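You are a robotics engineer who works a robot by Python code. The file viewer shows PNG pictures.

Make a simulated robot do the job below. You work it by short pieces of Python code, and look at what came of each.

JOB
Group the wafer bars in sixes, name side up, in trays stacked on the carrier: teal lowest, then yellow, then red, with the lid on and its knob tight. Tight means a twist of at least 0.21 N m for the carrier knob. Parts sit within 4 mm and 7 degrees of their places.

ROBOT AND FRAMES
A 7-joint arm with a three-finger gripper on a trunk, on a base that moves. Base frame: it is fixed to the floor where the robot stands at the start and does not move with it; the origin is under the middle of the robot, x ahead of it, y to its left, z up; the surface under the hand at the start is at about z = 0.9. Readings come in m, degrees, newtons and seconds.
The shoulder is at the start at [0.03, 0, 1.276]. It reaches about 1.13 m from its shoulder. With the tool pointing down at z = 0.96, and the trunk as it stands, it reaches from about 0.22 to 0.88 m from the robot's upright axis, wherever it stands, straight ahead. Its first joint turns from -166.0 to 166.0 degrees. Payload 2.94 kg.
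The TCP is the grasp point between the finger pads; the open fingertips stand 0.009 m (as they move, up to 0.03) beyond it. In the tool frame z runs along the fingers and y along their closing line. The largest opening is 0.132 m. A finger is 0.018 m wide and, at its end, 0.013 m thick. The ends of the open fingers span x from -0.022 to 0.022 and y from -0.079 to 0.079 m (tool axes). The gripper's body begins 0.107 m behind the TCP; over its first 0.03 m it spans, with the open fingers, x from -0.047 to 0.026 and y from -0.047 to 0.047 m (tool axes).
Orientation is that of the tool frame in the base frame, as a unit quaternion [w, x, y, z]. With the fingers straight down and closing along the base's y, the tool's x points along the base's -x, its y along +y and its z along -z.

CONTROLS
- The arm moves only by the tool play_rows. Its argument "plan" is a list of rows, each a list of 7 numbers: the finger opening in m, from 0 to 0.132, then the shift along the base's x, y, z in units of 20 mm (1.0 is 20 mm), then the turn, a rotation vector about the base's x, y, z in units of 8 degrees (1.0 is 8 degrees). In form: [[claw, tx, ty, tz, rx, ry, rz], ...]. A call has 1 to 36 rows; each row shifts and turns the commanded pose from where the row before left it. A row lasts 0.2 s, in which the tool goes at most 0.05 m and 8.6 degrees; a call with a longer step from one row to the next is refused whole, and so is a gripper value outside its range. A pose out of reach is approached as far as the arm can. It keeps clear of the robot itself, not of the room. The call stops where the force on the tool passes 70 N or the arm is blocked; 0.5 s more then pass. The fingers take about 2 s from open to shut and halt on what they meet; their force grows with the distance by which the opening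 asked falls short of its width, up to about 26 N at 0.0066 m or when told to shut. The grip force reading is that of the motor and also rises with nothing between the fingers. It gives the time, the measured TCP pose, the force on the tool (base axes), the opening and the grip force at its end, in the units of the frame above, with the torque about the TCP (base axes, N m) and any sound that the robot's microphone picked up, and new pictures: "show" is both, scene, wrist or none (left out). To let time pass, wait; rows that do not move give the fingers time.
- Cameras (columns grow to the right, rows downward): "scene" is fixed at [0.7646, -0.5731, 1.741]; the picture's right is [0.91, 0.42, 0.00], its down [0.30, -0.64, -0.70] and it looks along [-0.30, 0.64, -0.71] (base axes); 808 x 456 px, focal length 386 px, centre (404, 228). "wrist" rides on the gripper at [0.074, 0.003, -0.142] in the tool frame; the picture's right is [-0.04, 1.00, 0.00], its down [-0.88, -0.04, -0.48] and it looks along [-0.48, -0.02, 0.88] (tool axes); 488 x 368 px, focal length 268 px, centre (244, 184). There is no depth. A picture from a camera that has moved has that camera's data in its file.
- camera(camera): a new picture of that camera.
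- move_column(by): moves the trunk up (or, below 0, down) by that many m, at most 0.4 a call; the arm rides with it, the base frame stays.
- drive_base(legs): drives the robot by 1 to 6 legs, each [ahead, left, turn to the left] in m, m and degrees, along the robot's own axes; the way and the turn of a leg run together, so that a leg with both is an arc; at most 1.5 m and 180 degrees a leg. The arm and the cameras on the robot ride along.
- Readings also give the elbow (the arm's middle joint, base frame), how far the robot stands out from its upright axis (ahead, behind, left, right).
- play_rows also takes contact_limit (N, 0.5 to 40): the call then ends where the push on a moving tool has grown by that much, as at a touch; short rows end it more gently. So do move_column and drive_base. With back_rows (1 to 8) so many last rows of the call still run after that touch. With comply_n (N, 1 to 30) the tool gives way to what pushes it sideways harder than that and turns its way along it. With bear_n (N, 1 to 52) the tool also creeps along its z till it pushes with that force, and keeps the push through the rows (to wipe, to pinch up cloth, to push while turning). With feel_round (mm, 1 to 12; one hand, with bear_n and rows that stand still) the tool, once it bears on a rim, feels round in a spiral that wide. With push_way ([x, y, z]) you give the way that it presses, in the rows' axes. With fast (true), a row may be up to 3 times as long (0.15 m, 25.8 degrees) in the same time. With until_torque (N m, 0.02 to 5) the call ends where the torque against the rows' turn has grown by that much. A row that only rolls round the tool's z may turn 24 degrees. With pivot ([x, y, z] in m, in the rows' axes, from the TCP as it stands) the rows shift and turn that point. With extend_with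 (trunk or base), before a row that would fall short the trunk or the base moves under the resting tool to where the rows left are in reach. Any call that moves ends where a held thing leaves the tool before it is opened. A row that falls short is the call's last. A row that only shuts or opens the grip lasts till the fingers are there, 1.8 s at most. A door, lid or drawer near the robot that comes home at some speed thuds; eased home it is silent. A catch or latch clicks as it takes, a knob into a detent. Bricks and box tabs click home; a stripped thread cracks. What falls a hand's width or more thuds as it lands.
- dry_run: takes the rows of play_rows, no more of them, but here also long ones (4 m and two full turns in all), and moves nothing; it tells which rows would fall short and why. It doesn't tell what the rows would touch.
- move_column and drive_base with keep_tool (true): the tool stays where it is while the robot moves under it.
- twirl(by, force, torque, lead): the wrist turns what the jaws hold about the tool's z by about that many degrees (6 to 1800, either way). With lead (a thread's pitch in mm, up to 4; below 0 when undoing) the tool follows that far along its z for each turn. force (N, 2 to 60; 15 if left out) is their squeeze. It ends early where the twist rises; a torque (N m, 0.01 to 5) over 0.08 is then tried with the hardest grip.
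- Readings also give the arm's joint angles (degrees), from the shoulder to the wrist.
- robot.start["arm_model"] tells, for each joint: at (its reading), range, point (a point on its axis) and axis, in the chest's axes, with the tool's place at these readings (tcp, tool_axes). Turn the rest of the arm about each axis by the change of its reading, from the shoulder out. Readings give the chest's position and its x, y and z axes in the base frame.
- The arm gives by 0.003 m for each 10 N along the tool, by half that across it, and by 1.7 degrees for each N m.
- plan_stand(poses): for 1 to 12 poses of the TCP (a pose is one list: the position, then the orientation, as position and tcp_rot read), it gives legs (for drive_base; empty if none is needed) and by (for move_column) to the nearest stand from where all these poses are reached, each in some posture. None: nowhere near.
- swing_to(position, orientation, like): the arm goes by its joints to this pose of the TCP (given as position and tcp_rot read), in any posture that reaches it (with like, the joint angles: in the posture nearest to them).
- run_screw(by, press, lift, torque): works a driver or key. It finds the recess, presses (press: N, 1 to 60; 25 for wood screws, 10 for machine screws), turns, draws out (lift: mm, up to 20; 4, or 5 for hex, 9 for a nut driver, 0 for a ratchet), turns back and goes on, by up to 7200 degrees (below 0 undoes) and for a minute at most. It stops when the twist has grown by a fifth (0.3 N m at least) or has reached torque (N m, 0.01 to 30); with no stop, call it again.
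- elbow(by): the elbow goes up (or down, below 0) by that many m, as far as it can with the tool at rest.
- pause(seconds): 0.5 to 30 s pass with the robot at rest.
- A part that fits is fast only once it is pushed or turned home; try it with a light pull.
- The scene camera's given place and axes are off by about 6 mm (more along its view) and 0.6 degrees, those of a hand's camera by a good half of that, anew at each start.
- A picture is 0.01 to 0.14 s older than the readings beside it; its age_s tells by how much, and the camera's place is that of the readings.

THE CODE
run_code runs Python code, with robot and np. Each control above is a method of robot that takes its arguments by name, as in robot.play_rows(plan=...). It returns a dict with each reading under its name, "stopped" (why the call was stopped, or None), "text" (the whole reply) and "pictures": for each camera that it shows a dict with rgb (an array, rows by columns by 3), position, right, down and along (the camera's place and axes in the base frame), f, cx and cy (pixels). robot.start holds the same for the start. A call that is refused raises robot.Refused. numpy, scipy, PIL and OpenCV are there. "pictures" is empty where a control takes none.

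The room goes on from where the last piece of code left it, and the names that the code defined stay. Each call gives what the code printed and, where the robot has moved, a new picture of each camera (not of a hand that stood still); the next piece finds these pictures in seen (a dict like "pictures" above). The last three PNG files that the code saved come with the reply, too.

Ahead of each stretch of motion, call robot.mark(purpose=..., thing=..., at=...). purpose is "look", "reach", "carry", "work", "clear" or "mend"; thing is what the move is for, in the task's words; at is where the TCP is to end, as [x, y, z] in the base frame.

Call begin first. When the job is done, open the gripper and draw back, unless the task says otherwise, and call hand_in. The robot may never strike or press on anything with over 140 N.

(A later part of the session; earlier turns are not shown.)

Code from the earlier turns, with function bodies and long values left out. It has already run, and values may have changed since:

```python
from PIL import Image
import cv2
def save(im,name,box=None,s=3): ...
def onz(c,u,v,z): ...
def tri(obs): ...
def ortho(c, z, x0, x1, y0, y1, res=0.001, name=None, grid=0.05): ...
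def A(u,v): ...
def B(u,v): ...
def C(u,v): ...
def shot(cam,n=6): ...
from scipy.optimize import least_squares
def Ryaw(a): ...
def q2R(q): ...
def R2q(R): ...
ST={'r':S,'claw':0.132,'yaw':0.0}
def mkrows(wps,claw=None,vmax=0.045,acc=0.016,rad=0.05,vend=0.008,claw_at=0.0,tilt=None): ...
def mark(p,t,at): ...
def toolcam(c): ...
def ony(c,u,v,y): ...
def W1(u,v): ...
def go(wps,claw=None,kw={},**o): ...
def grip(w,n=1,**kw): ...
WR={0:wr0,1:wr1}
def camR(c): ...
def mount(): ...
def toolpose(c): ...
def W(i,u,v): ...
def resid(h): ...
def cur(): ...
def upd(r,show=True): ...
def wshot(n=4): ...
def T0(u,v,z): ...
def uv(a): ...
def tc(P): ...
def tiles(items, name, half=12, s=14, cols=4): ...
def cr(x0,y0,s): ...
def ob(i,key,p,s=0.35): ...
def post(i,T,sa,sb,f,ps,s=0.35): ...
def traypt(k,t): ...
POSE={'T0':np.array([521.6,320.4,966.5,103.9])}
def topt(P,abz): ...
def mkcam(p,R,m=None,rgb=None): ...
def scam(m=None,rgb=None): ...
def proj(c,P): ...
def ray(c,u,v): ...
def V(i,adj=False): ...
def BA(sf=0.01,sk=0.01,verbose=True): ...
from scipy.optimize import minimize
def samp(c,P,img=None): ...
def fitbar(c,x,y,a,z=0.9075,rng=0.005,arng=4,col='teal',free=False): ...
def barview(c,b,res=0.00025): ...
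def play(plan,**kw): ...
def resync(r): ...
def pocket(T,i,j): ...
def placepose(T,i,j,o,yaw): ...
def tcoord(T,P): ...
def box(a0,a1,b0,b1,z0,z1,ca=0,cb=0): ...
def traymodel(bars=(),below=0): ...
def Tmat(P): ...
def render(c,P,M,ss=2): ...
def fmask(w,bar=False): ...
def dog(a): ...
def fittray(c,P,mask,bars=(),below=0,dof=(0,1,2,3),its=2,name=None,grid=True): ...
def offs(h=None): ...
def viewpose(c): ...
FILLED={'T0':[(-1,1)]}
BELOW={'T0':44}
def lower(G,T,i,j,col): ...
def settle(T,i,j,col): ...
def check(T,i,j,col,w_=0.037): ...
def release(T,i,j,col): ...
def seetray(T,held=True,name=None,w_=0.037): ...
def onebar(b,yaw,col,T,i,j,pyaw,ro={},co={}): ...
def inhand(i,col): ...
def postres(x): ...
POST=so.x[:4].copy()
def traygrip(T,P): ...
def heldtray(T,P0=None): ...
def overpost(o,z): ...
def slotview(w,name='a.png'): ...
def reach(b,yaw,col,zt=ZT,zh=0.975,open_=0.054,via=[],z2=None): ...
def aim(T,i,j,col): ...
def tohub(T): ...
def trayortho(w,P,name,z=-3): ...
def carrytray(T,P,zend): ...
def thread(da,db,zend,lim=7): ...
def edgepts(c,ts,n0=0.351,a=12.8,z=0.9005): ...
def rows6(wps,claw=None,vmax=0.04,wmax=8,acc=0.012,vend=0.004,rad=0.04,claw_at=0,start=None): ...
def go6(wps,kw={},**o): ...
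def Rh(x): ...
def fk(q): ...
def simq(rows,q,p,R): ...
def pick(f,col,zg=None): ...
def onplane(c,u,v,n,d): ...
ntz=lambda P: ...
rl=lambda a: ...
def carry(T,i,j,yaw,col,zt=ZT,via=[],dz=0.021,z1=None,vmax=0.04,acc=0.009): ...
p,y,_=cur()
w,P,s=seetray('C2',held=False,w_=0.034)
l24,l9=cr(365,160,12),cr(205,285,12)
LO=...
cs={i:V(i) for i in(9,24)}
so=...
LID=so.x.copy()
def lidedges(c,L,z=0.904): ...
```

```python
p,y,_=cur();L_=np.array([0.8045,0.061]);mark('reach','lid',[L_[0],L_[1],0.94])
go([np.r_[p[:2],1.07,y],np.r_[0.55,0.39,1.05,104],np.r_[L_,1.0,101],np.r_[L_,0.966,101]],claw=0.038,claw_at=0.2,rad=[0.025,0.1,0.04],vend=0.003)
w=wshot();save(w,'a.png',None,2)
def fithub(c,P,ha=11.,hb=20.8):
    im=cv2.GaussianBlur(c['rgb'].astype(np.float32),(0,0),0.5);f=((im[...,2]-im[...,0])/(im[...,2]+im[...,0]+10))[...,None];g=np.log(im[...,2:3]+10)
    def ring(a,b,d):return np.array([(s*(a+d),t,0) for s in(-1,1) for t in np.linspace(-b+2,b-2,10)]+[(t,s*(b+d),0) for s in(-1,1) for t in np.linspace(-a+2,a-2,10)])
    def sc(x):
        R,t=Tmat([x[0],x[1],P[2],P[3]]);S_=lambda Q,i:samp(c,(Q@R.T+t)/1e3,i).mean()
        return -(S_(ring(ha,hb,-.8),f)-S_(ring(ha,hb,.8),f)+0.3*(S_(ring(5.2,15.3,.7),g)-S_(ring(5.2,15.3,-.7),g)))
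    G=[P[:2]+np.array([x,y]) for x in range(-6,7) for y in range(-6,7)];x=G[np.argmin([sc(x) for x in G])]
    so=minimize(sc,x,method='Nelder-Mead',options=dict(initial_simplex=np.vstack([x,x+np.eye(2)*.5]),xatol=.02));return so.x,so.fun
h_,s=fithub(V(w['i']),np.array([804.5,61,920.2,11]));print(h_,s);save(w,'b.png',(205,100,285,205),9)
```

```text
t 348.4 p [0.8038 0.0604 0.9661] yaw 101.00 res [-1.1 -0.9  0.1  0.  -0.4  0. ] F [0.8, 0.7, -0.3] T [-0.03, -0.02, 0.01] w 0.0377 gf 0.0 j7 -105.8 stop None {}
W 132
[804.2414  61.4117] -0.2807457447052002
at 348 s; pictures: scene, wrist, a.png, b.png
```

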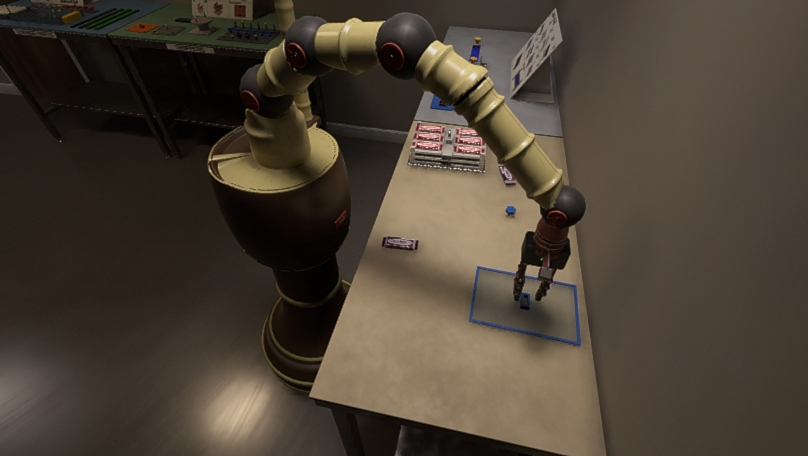

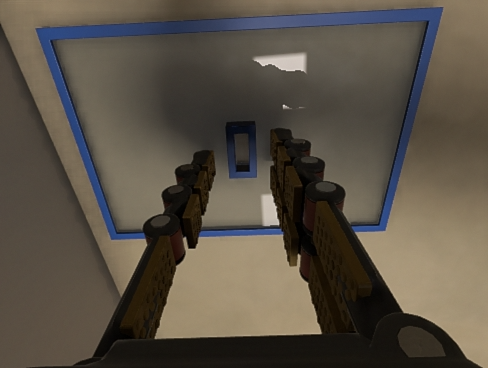

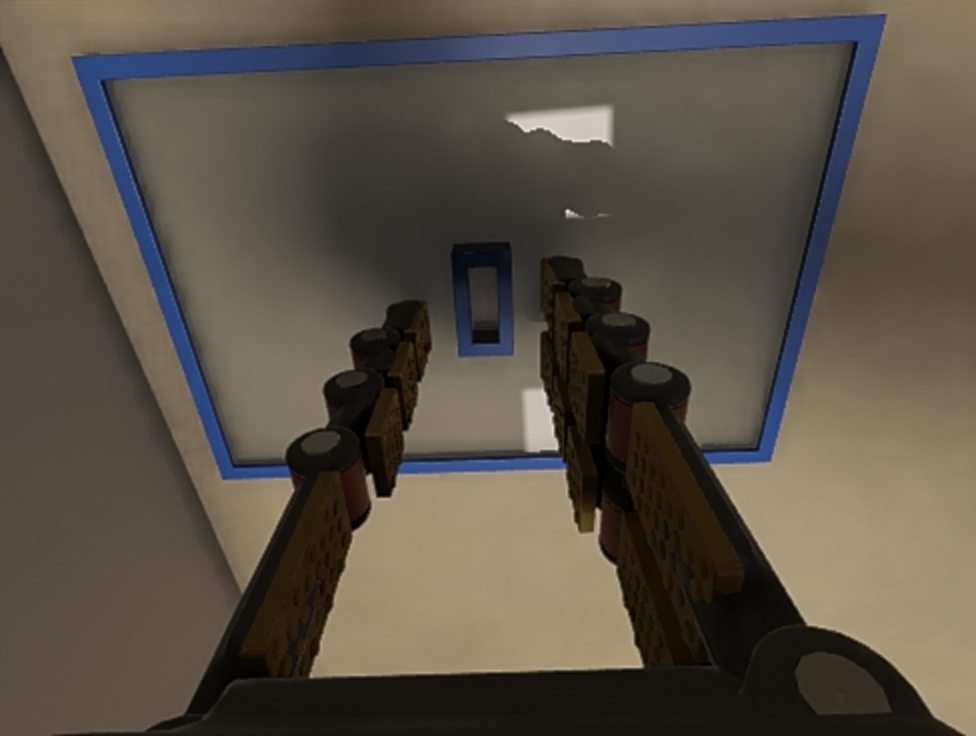

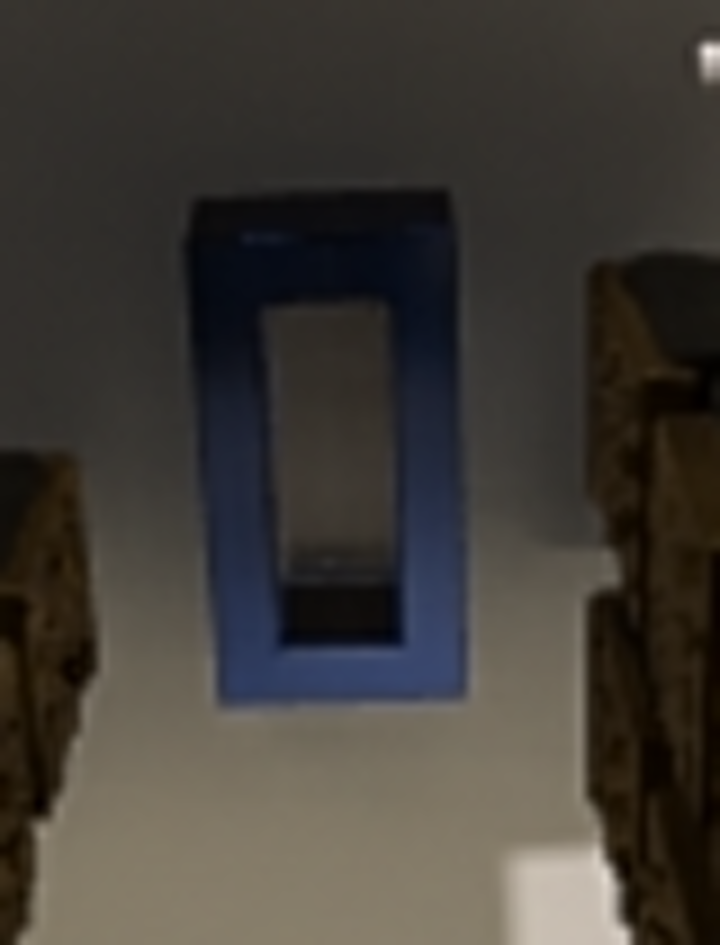

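```python
go([(0.8043,0.0612,0.958,101),(0.8043,0.0612,0.940,101)],vmax=0.005,acc=0.003,vend=0.002,rad=0.003,kw=dict(contact_limit=3),tilt='keep')
r=grip(0.0)
def heldlid():
    w=wshot();p,y,_=cur();c=V(w['i']);h_,s=fithub(c,np.r_[p*1e3-[0,0,ST['lz']],y-90]);d=h_-p[:2]*1e3
    e=lidedges(c,np.r_[h_,0,y-90],p[2]-ST['lz']/1e3-0.012);an=[(int(ax),int(sg),round(float(np.degrees(np.polyfit(e[m,2],e[m,3],1)[0]))*(1 if ax==0 else -1),2),round(float(e[m,3].mean()),1)) for ax in(0,1) for sg in(-1,1) for m in[(e[:,0]==ax)&(e[:,1]==sg)] if m.sum()>4]
    o=np.array([d@uv(y),d@uv(y+90),-ST['lz'],np.mean([a[2] for a in an])]);print('lid in hand',o,s,an);return w,o
ST['lz']=cur()[0][2]*1e3-920.2;w,o=heldlid()
if 0.021<r['grip_width']<0.0235 and r['grip_force']>20:
    p,y,_=cur();mark('carry','lid',[POST[0]/1e3,POST[1]/1e3,1.018]);o[3]=np.clip(o[3],-.3,.3)
    go([np.r_[p[:2],1.0,y],(0.62,0.30,1.073,104),overpost(o,1.073),overpost(o,1.052)],vmax=0.038,acc=0.007,vend=0.002,rad=[0.03,0.1,0.015])
    w,o=heldlid();slotview(w)
```

```text
t 350.0 p [0.804  0.0616 0.9408] yaw 101.00 res [-0.4  0.6  1.2  0.  -0.3  0. ] F [0.2, -0.5, -0.2] T [0.02, -0.03, 0.02] w 0.0377 gf 0.0 j7 -105.7 stop None {}
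t 351.2 p [0.8037 0.0612 0.9411] yaw 101.00 res [-0.5 -0.6  0.6  0.1 -0.2 -0. ] F [0.03, 0.4, 0.01] T [0.13, 0.02, 0.04] w 0.0218 gf 26.0 j7 -105.7 stop None {}
W 133
lid in hand [ -1.0904   0.6101 -20.923   -0.1533] -0.33893853425979614 [(0, -1, -0.21, 1.4), (0, 1, 0.15, -1.4), (1, -1, -0.4, 0.8)]
t 357.0 p [0.3995 0.5867 1.052 ] yaw 106.24 res [ 0.1  0.5  0.   0.  -0.2 -0.1] F [-0.2, -0.6, -2.6] T [0.0, 0.02, 0.03] w 0.0218 gf 25.5 j7 -52.6 stop None {}
W 134
lid in hand [ -0.9457  -0.0736 -20.923   -0.1833] -0.3335953652858734 [(0, -1, -0.1, 0.3), (0, 1, 0.16, -2.4), (1, -1, -0.61, 1.0)]
at 357 s; pictures: scene, wrist, a.png
```

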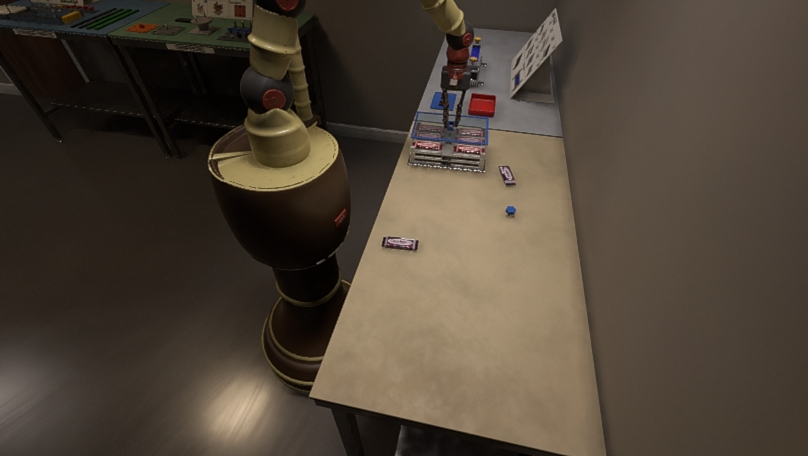

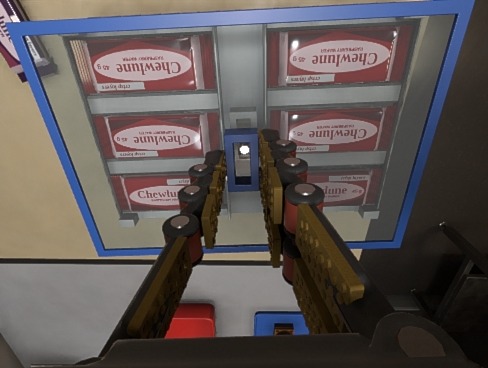

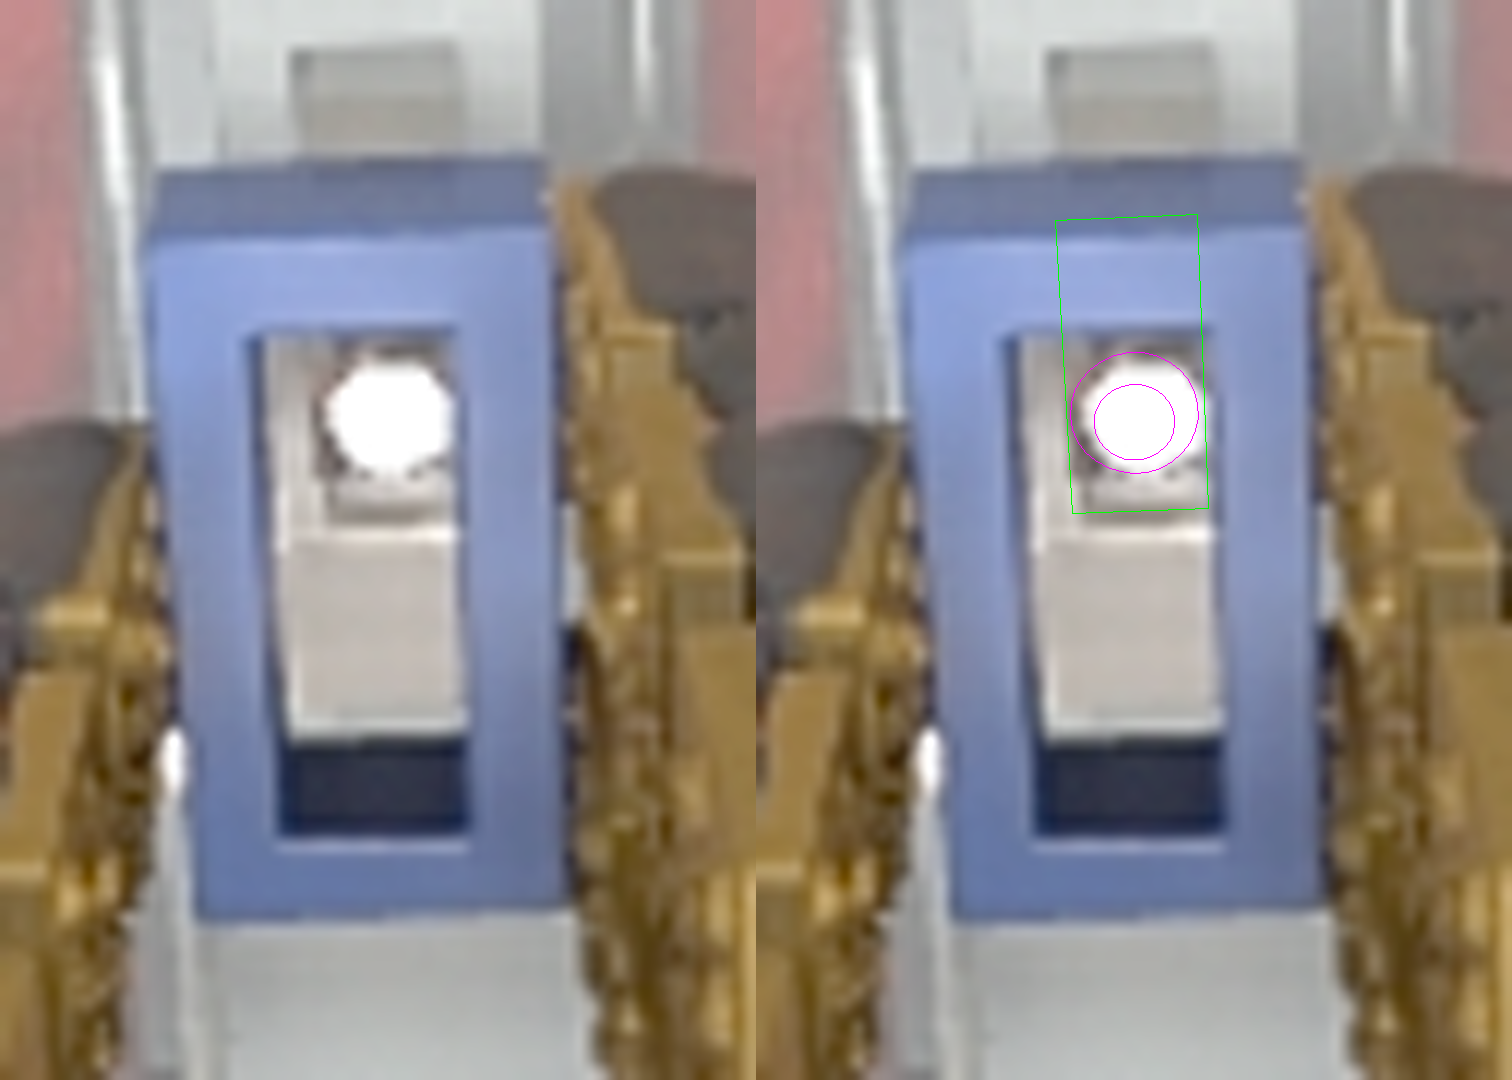

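```python
thread(-1.6,-0.6,1.0165,lim=6)
w,o=heldlid();slotview(w)
```

```text
t 360.3 p [0.3979 0.5858 1.0194] yaw 106.23 res [-0.4  0.1  0.   0.  -0.3 -0.1] F [3.0, -2.2, -0.6] T [0.05, -0.09, -0.12] w 0.0218 gf 25.8 j7 -52.1 stop stopped in row 13: the force on the tool changed by as much as was asked; the commanded pose now lies on the row's line, as far along as the tool got {}
W 135
lid in hand [ -0.942   -0.1469 -20.923   -0.1767] -0.4002453088760376 [(0, -1, -0.16, 0.3), (0, 1, 0.21, -2.2), (1, -1, -0.58, 0.9)]
at 360 s; pictures: scene, wrist, a.png
```

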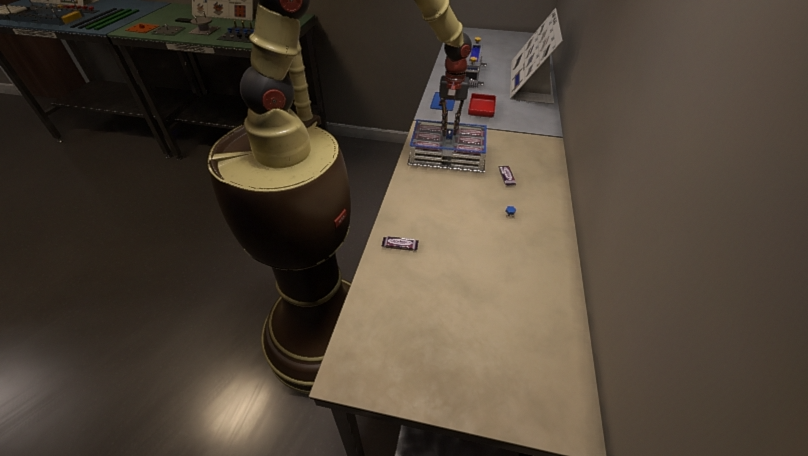

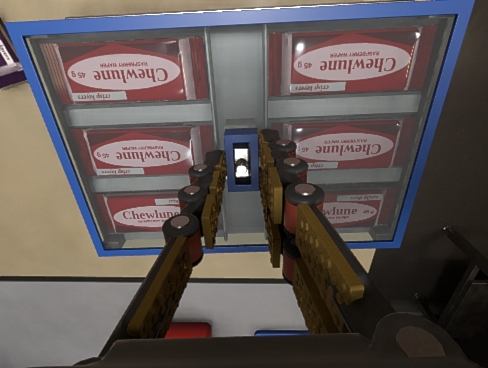

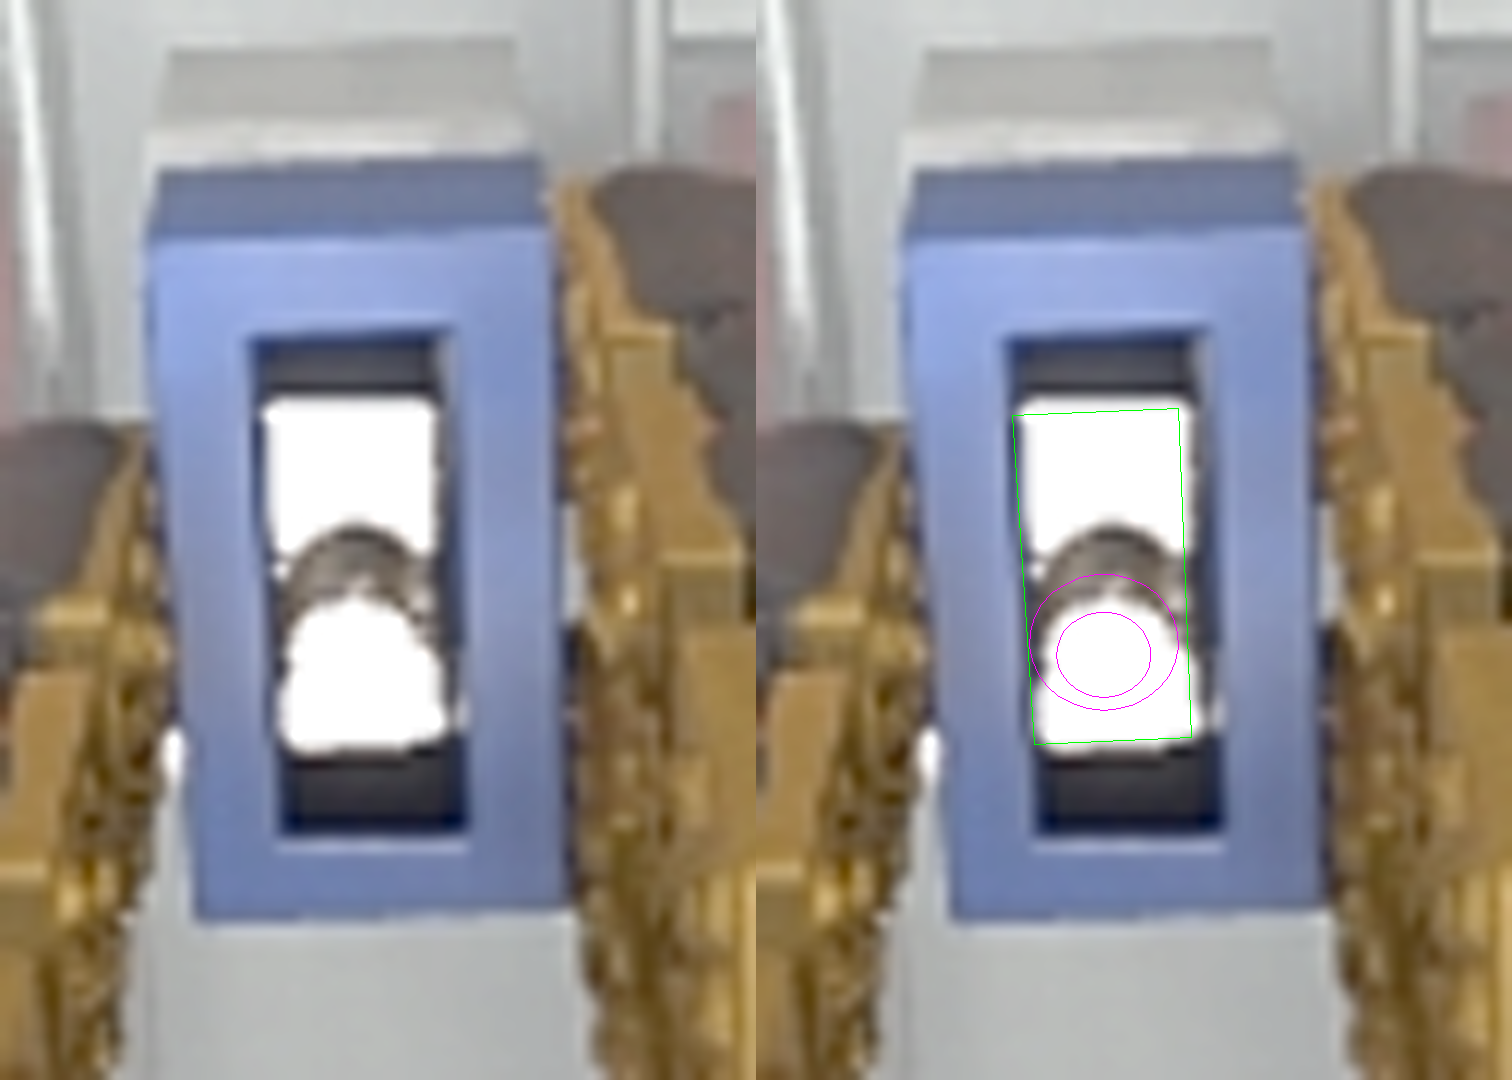

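```python
p,y,_=cur();mark('clear','lid',[p[0],p[1],1.06]);ST['claw']=0.034
upd(play([[0,0.02,-0.01,-0.03,0,0,0],[0.034,0,0,0,0,0,0]]))
w=wshot();slotview(w,'c.png')
def kmask(c,K):
    q=proj(c,K);im=c['rgb'].astype(np.float32);yy,xx=np.mgrid[:368,:488]+.5;near=np.hypot(xx-q[0],yy-q[1])<40
    b=(im[...,2]-im[...,0])*near;top=np.percentile(b[b>40],70);m=np.clip((b/top-0.55)/0.2,0,1);return (m*xx).sum()/m.sum(),(m*yy).sum()/m.sum()
K=np.array([0.689,0.368,0.9228]);vs=[5,6,11,26,32,41,42,50,51,55,75,78,111,114,116,127]
ob_=[(V(i),*kmask(V(i),K)) for i in vs];K,e=tri(ob_);print(K,np.round(np.array(e)*1e3,1))
ims=[]
for i in(50,51,116,26):
    o_=ortho(V(i),K[2],K[0]-.025,K[0]+.025,K[1]-.025,K[1]+.025,0.00015)[:333,:333].copy();cv2.circle(o_,(167,167),100,(255,0,0),1);ims.append(o_)
Image.fromarray(np.hstack(ims)).save('a.png')
tiles([(V(i),*proj(V(i),K-[0,0,.01])) for i in(127,128,111,116,79,35,22,51)],'b.png',half=28,s=6)
for i in(50,51,116,26):
    c=V(i);th=np.arange(0,360,5.);rr=np.arange(8,22,.1);b=(c['rgb'][...,2].astype(np.float32)-c['rgb'][...,0])[...,None]
    v=samp(c,K+np.concatenate([rr[None,:,None]*np.stack(uv(th),-1)[:,None,:]/1e3,np.zeros((72,len(rr),1))],-1),b)[...,0];r_=8+0.1*(v>0.45*np.median(v[:,0])).sum(1);z=(r_*np.exp(6j*np.radians(th))).mean();print(i,r_.mean(),2*abs(z),np.degrees(np.angle(z))/6)
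```

```text
t 361.5 p [0.3979 0.5857 1.0188] yaw 106.22 res [-0.6  0.1  0.   0.  -0.1 -0.1] F [-0.4, -0.8, -0.5] T [-0.03, 0.0, 0.0] w 0.034 gf 0.0 j7 -52.4 stop None {}
W 136
[0.6888 0.3682 0.9234] [1.8 1.3 2.8 1.  0.4 0.6 1.  2.  1.  2.  1.1 1.2 0.4 0.4 0.8 1. ]
50 14.454166666666671 0.8723933070175014 21.247709759619102
51 14.729166666666666 1.1226472643868397 21.442312626621472
116 14.60277777777778 1.0151722731129498 21.18889051047846
26 14.49027777777778 0.9654183171372314 21.22279720127423
at 361 s; pictures: scene, wrist, c.png, a.png, b.png
```

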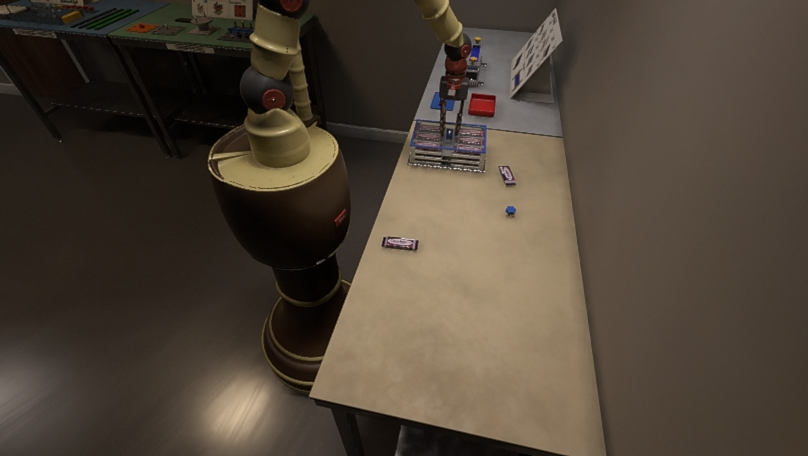

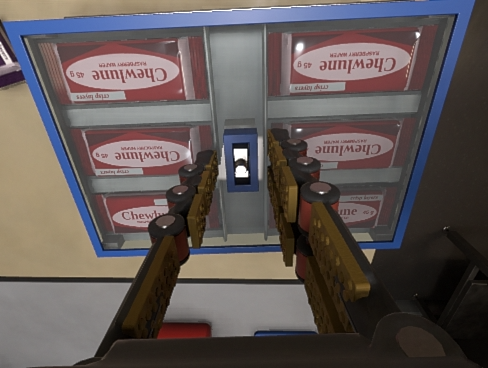

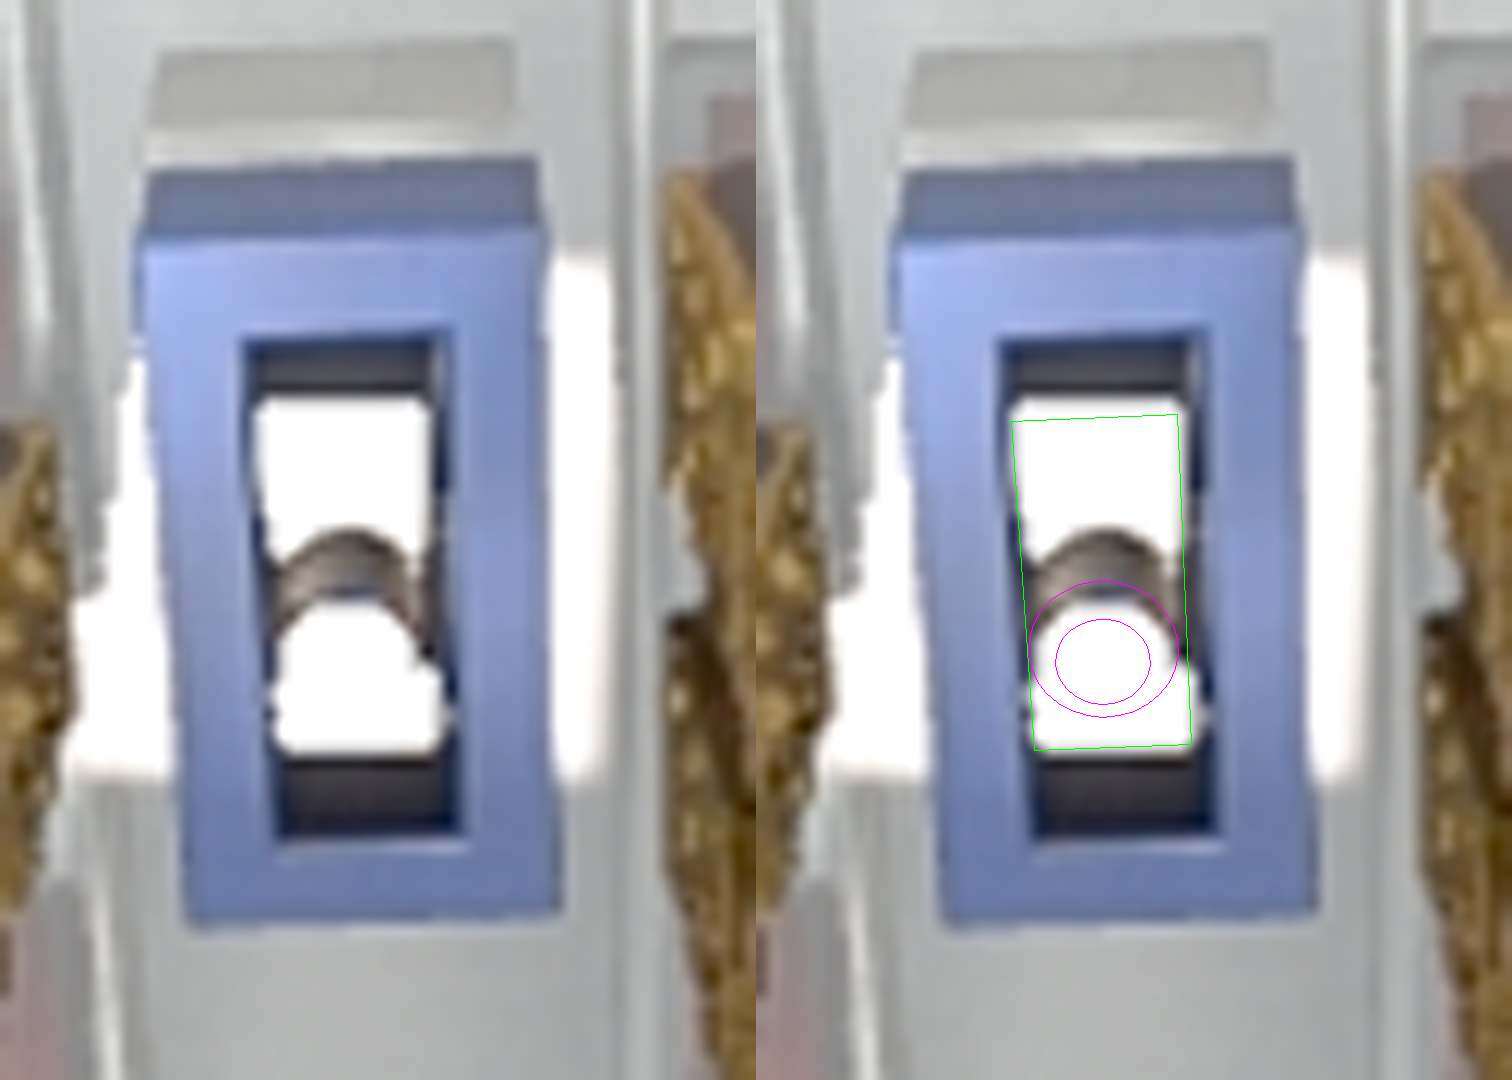

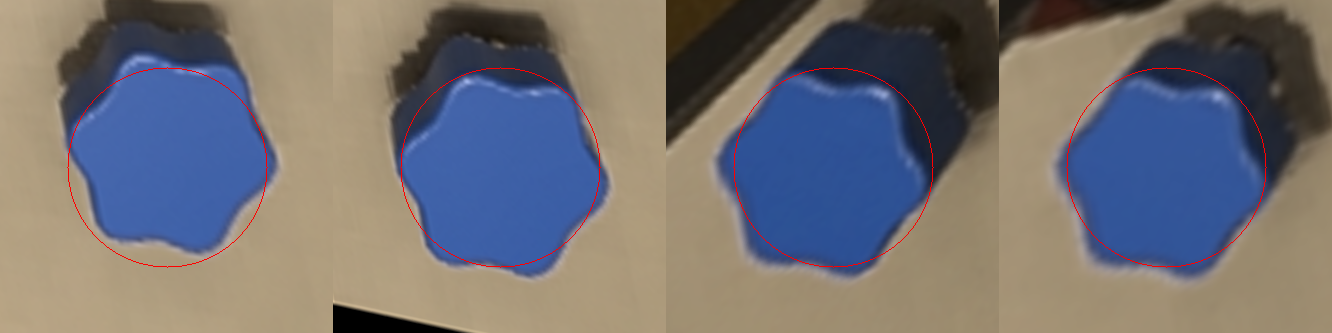

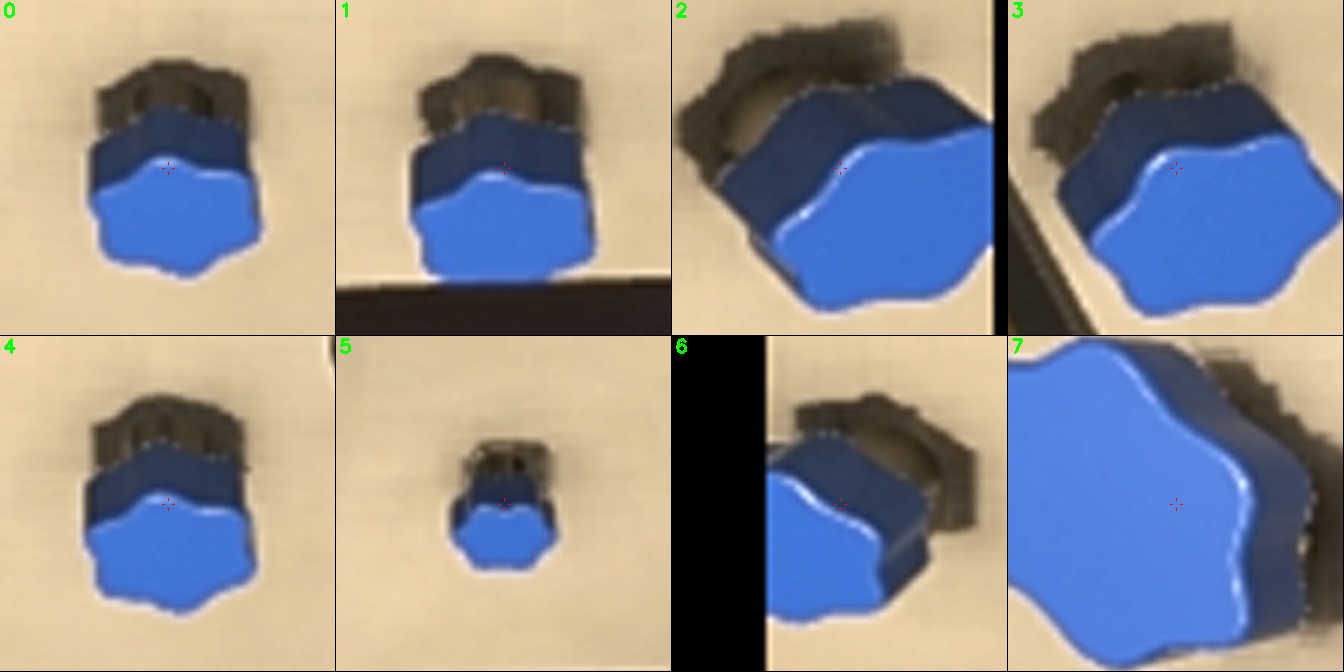

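```python
def fitknob(c,K):
    K=np.array(K,float);im=c['rgb'].astype(np.float32);f=((im[...,2]-im[...,0])/(im[...,2]+im[...,0]+10))[...,None];th=np.arange(0,360,4.)
    def ring(x,d,z=0):
        r_=14.8+1.15*np.cos(6*np.radians(th-x[2]))+d;return np.c_[x[:2]+r_[:,None]*np.stack(uv(th),-1),np.full(len(th),K[2]*1e3+z)]/1e3
    away=np.stack(uv(th),-1)@((K-c['position'])[:2]/np.linalg.norm((K-c['position'])[:2]))>-0.15
    sc=lambda x:-(samp(c,ring(x,-.7)[away],f)-samp(c,ring(x,.7)[away],f)).mean()
    G=[np.r_[K[:2]*1e3+[x,y],a] for x in range(-5,6) for y in range(-5,6) for a in range(0,60,10)];x=G[np.argmin([sc(x) for x in G])]
    so=minimize(sc,x,method='Nelder-Mead',options=dict(initial_simplex=np.vstack([x,x+np.diag([.5,.5,3])]),xatol=.02));x=so.x
    a=np.clip(255*(c['rgb'][100:215,185:300]/190.)**.7,0,255).astype(np.uint8);a=cv2.resize(a,None,fx=8,fy=8,interpolation=cv2.INTER_CUBIC);cv2.polylines(a,[((proj(c,ring(x,0))-(185,100))*8).round().astype(np.int32)],True,(255,0,255),1);Image.fromarray(a).save('a.png')
    return x,-so.fun
p,y,_=cur();mark('reach','carrier knob',[K[0],K[1],0.9415])
go([np.r_[p[:2],1.07,y],np.r_[0.56,0.465,1.055,125],np.r_[K[:2],1.01,141.2],np.r_[K[:2],0.968,141.2]],claw=0.046,claw_at=0.2,rad=[0.025,0.08,0.04],vend=0.003)
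w=wshot();k_,s=fitknob(V(w['i']),K);print(k_,s)
```

```text
t 364.4 p [0.6886 0.3681 0.9677] yaw 141.21 res [-0.4 -0.1 -0.4  0.2 -0.   0.1] F [0.6, -0.3, 0.3] T [-0.01, -0.03, -0.03] w 0.0454 gf 0.1 j7 -120.2 stop None {}
W 137
[689.1246 367.0466  21.6385] 0.17096082866191864
at 364 s; pictures: scene, wrist, a.png
```

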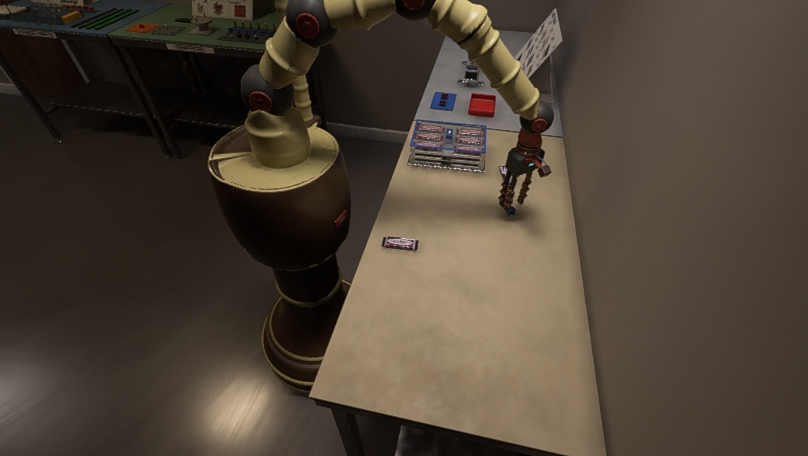

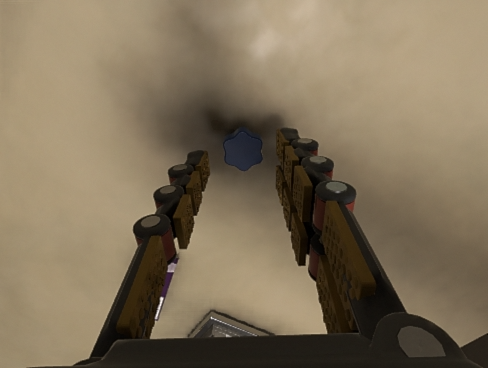

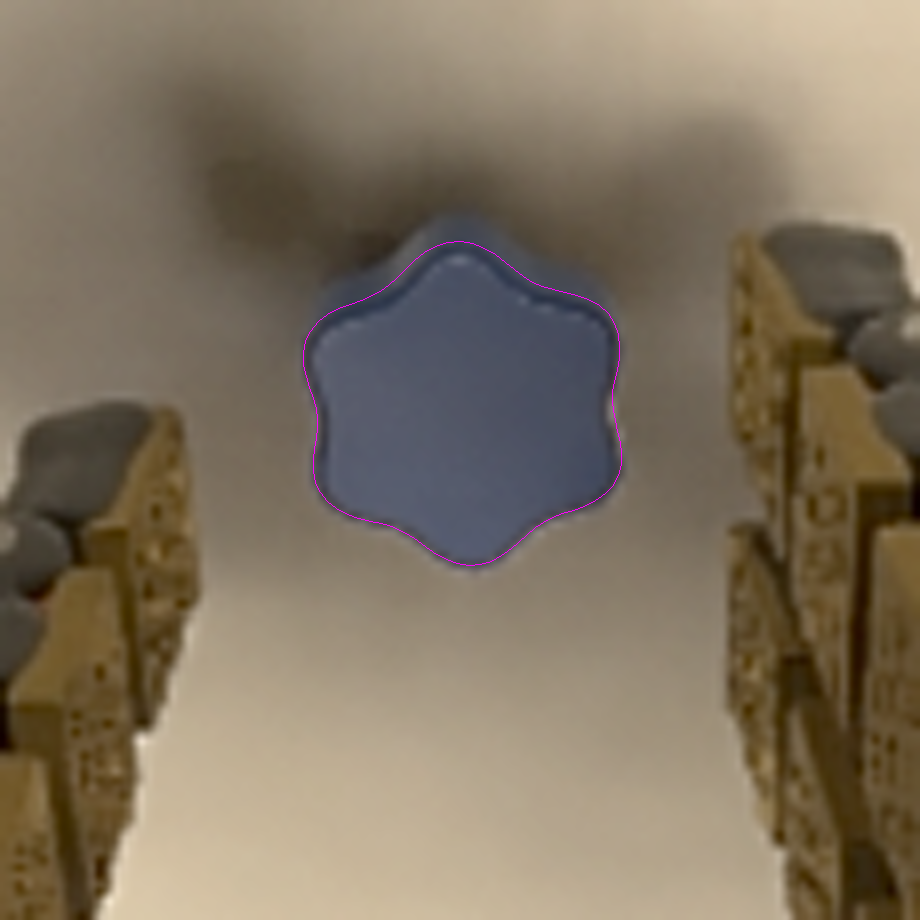

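```python
go([(0.6887,0.3679,0.9418,141.3)],vmax=0.012,acc=0.006,vend=0.002)
r=grip(0.0);w=wshot();p,y,_=cur();k_,s=fitknob(V(w['i']),K);d=k_[:2]-p[:2]*1e3;print(k_,s,d@uv(y),d@uv(y+90));ST['kz']=p[2]-K[2];ST['kb']=p[2]-0.9005
```

```text
t 365.6 p [0.6887 0.368  0.9416] yaw 141.29 res [ 0.   0.1 -0.3  0.1 -0.  -0. ] F [-1.3, -0.4, -0.5] T [0.02, 0.01, 0.01] w 0.0454 gf 0.0 j7 -120.3 stop None {}
t 366.8 p [0.6887 0.3678 0.9416] yaw 141.29 res [ 0.  -0.2 -0.  -0.   0.1 -0. ] F [0.14, -0.01, 0.08] T [0.03, -0.02, -0.01] w 0.0286 gf 26.2 j7 -120.1 stop None {}
W 138
[687.6876 368.7428  19.1475] 0.24702896177768707 1.390356133887793 -0.04055031174130143
at 367 s; pictures: scene, wrist, a.png
```

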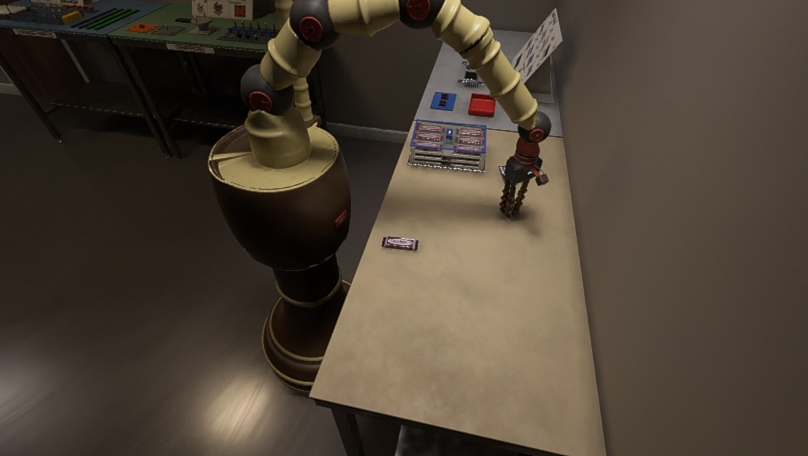

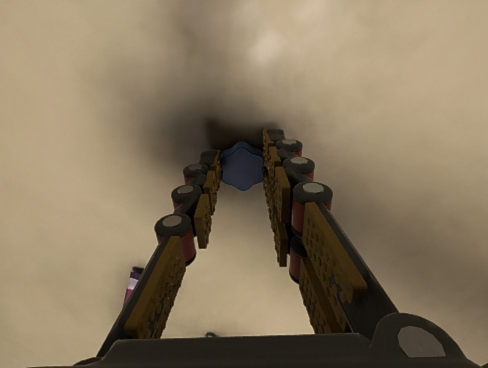

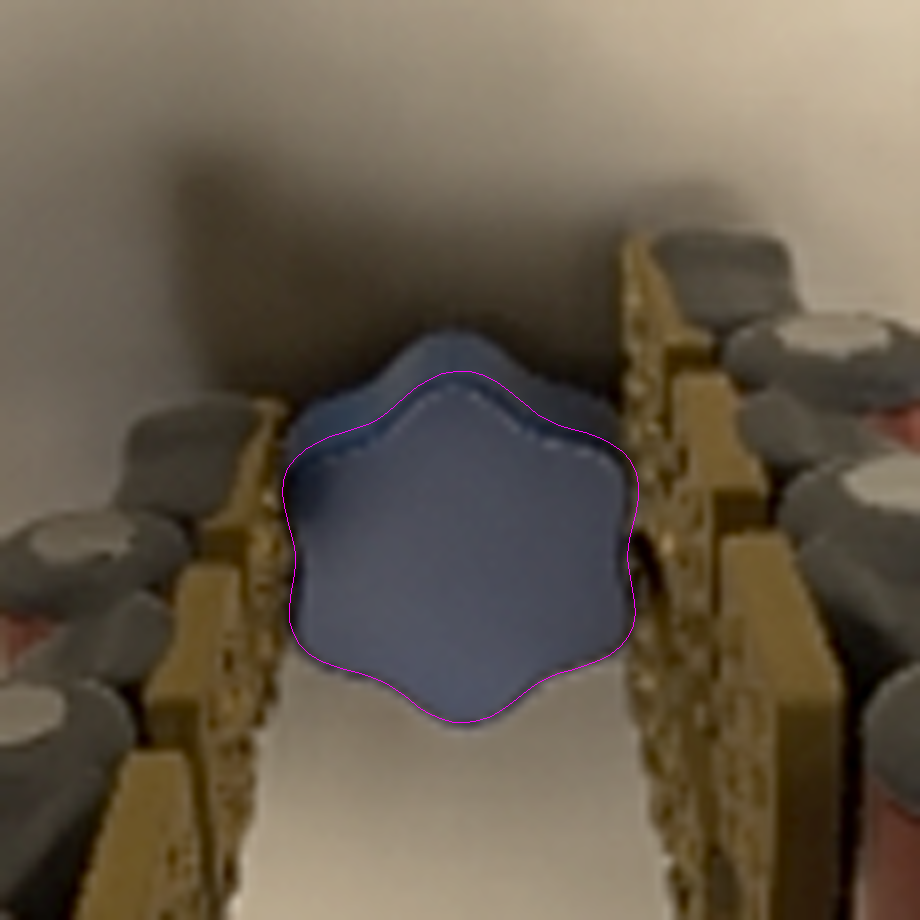

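```python
def stackfit(i,w_,name=None):
    m=fmask(w_);m[125:195,222:262]=True;c=V(i);a=c['rgb'].astype(int);m|=(a[...,2]-a[...,0])>35
    return fittray(c,np.r_[POSE['C2'],0,0],m,FILLED['C2'],44,dof=range(6),name=name)
for i,u in[(131,(205+403/10,110+748/10)),(136,(212+347/12,115+664/12))]:
    P,s=stackfit(i,.034);R,t=Tmat(P);st=onplane(V(i),*u,R[:,2],(t@R[:,2]+28.2)/1e3);print(P,s,st,R.T@(st*1e3-t))
KO=np.array([1.5,0.]);STUD=np.array([398.8,585.5])
def overstud(z,y=196.):return np.r_[(STUD-uv(y)*KO[0])/1e3,z,y]
zc=1.0065+ST['kb'];print(zc)
p,y,_=cur();mark('carry','carrier knob',overstud(zc-0.003))
go([np.r_[p[:2],1.02,y],(0.56,0.465,1.08,170),overstud(1.08),overstud(zc+0.005)],vmax=0.035,acc=0.007,vend=0.0015,rad=[0.04,0.08,0.02])
w=wshot();P,s=stackfit(w['i'],.0286,'b.png');p,y,_=cur();k_,s2=fitknob(V(w['i']),np.r_[p[:2],p[2]-ST['kz']]);d=k_[:2]-p[:2]*1e3;print(P,s,k_,d@uv(y),d@uv(y+90))
R,t=Tmat(P);print('knob bottom in tray',R.T@(np.r_[p[:2]*1e3+uv(y)*KO[0],(p[2]-ST['kb'])*1e3]-t))
```

```text
[397.544  585.9761 978.834  196.1539   0.0554   0.3379] 0.66 [0.3975 0.5856 1.007 ] [ 0.2975 -0.2745 28.2   ]
[399.6129 585.579  977.5845 196.1886   0.9149   2.9005] 0.403 [0.399  0.5854 1.0059] [ 1.9241  0.8516 28.2   ]
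1.0475643735044347
t 370.9 p [0.3999 0.5856 1.0519] yaw 196.06 res [-0.6 -0.5 -1.3  0.2  0.2  0.3] F [-0.2, -0.4, 0.4] T [0.04, 0.0, 0.01] w 0.0286 gf 25.8 j7 -143.5 stop None {}
W 139
[399.1215 583.9052 977.9936 196.2103  -1.7786   0.9441] 0.51 [398.808  585.4273  17.39  ] 1.0510901677599522 -0.12058152078901656
knob bottom in tray [ 1.1291  0.6023 32.8224]
at 371 s; pictures: scene, wrist, b.png, a.png
```

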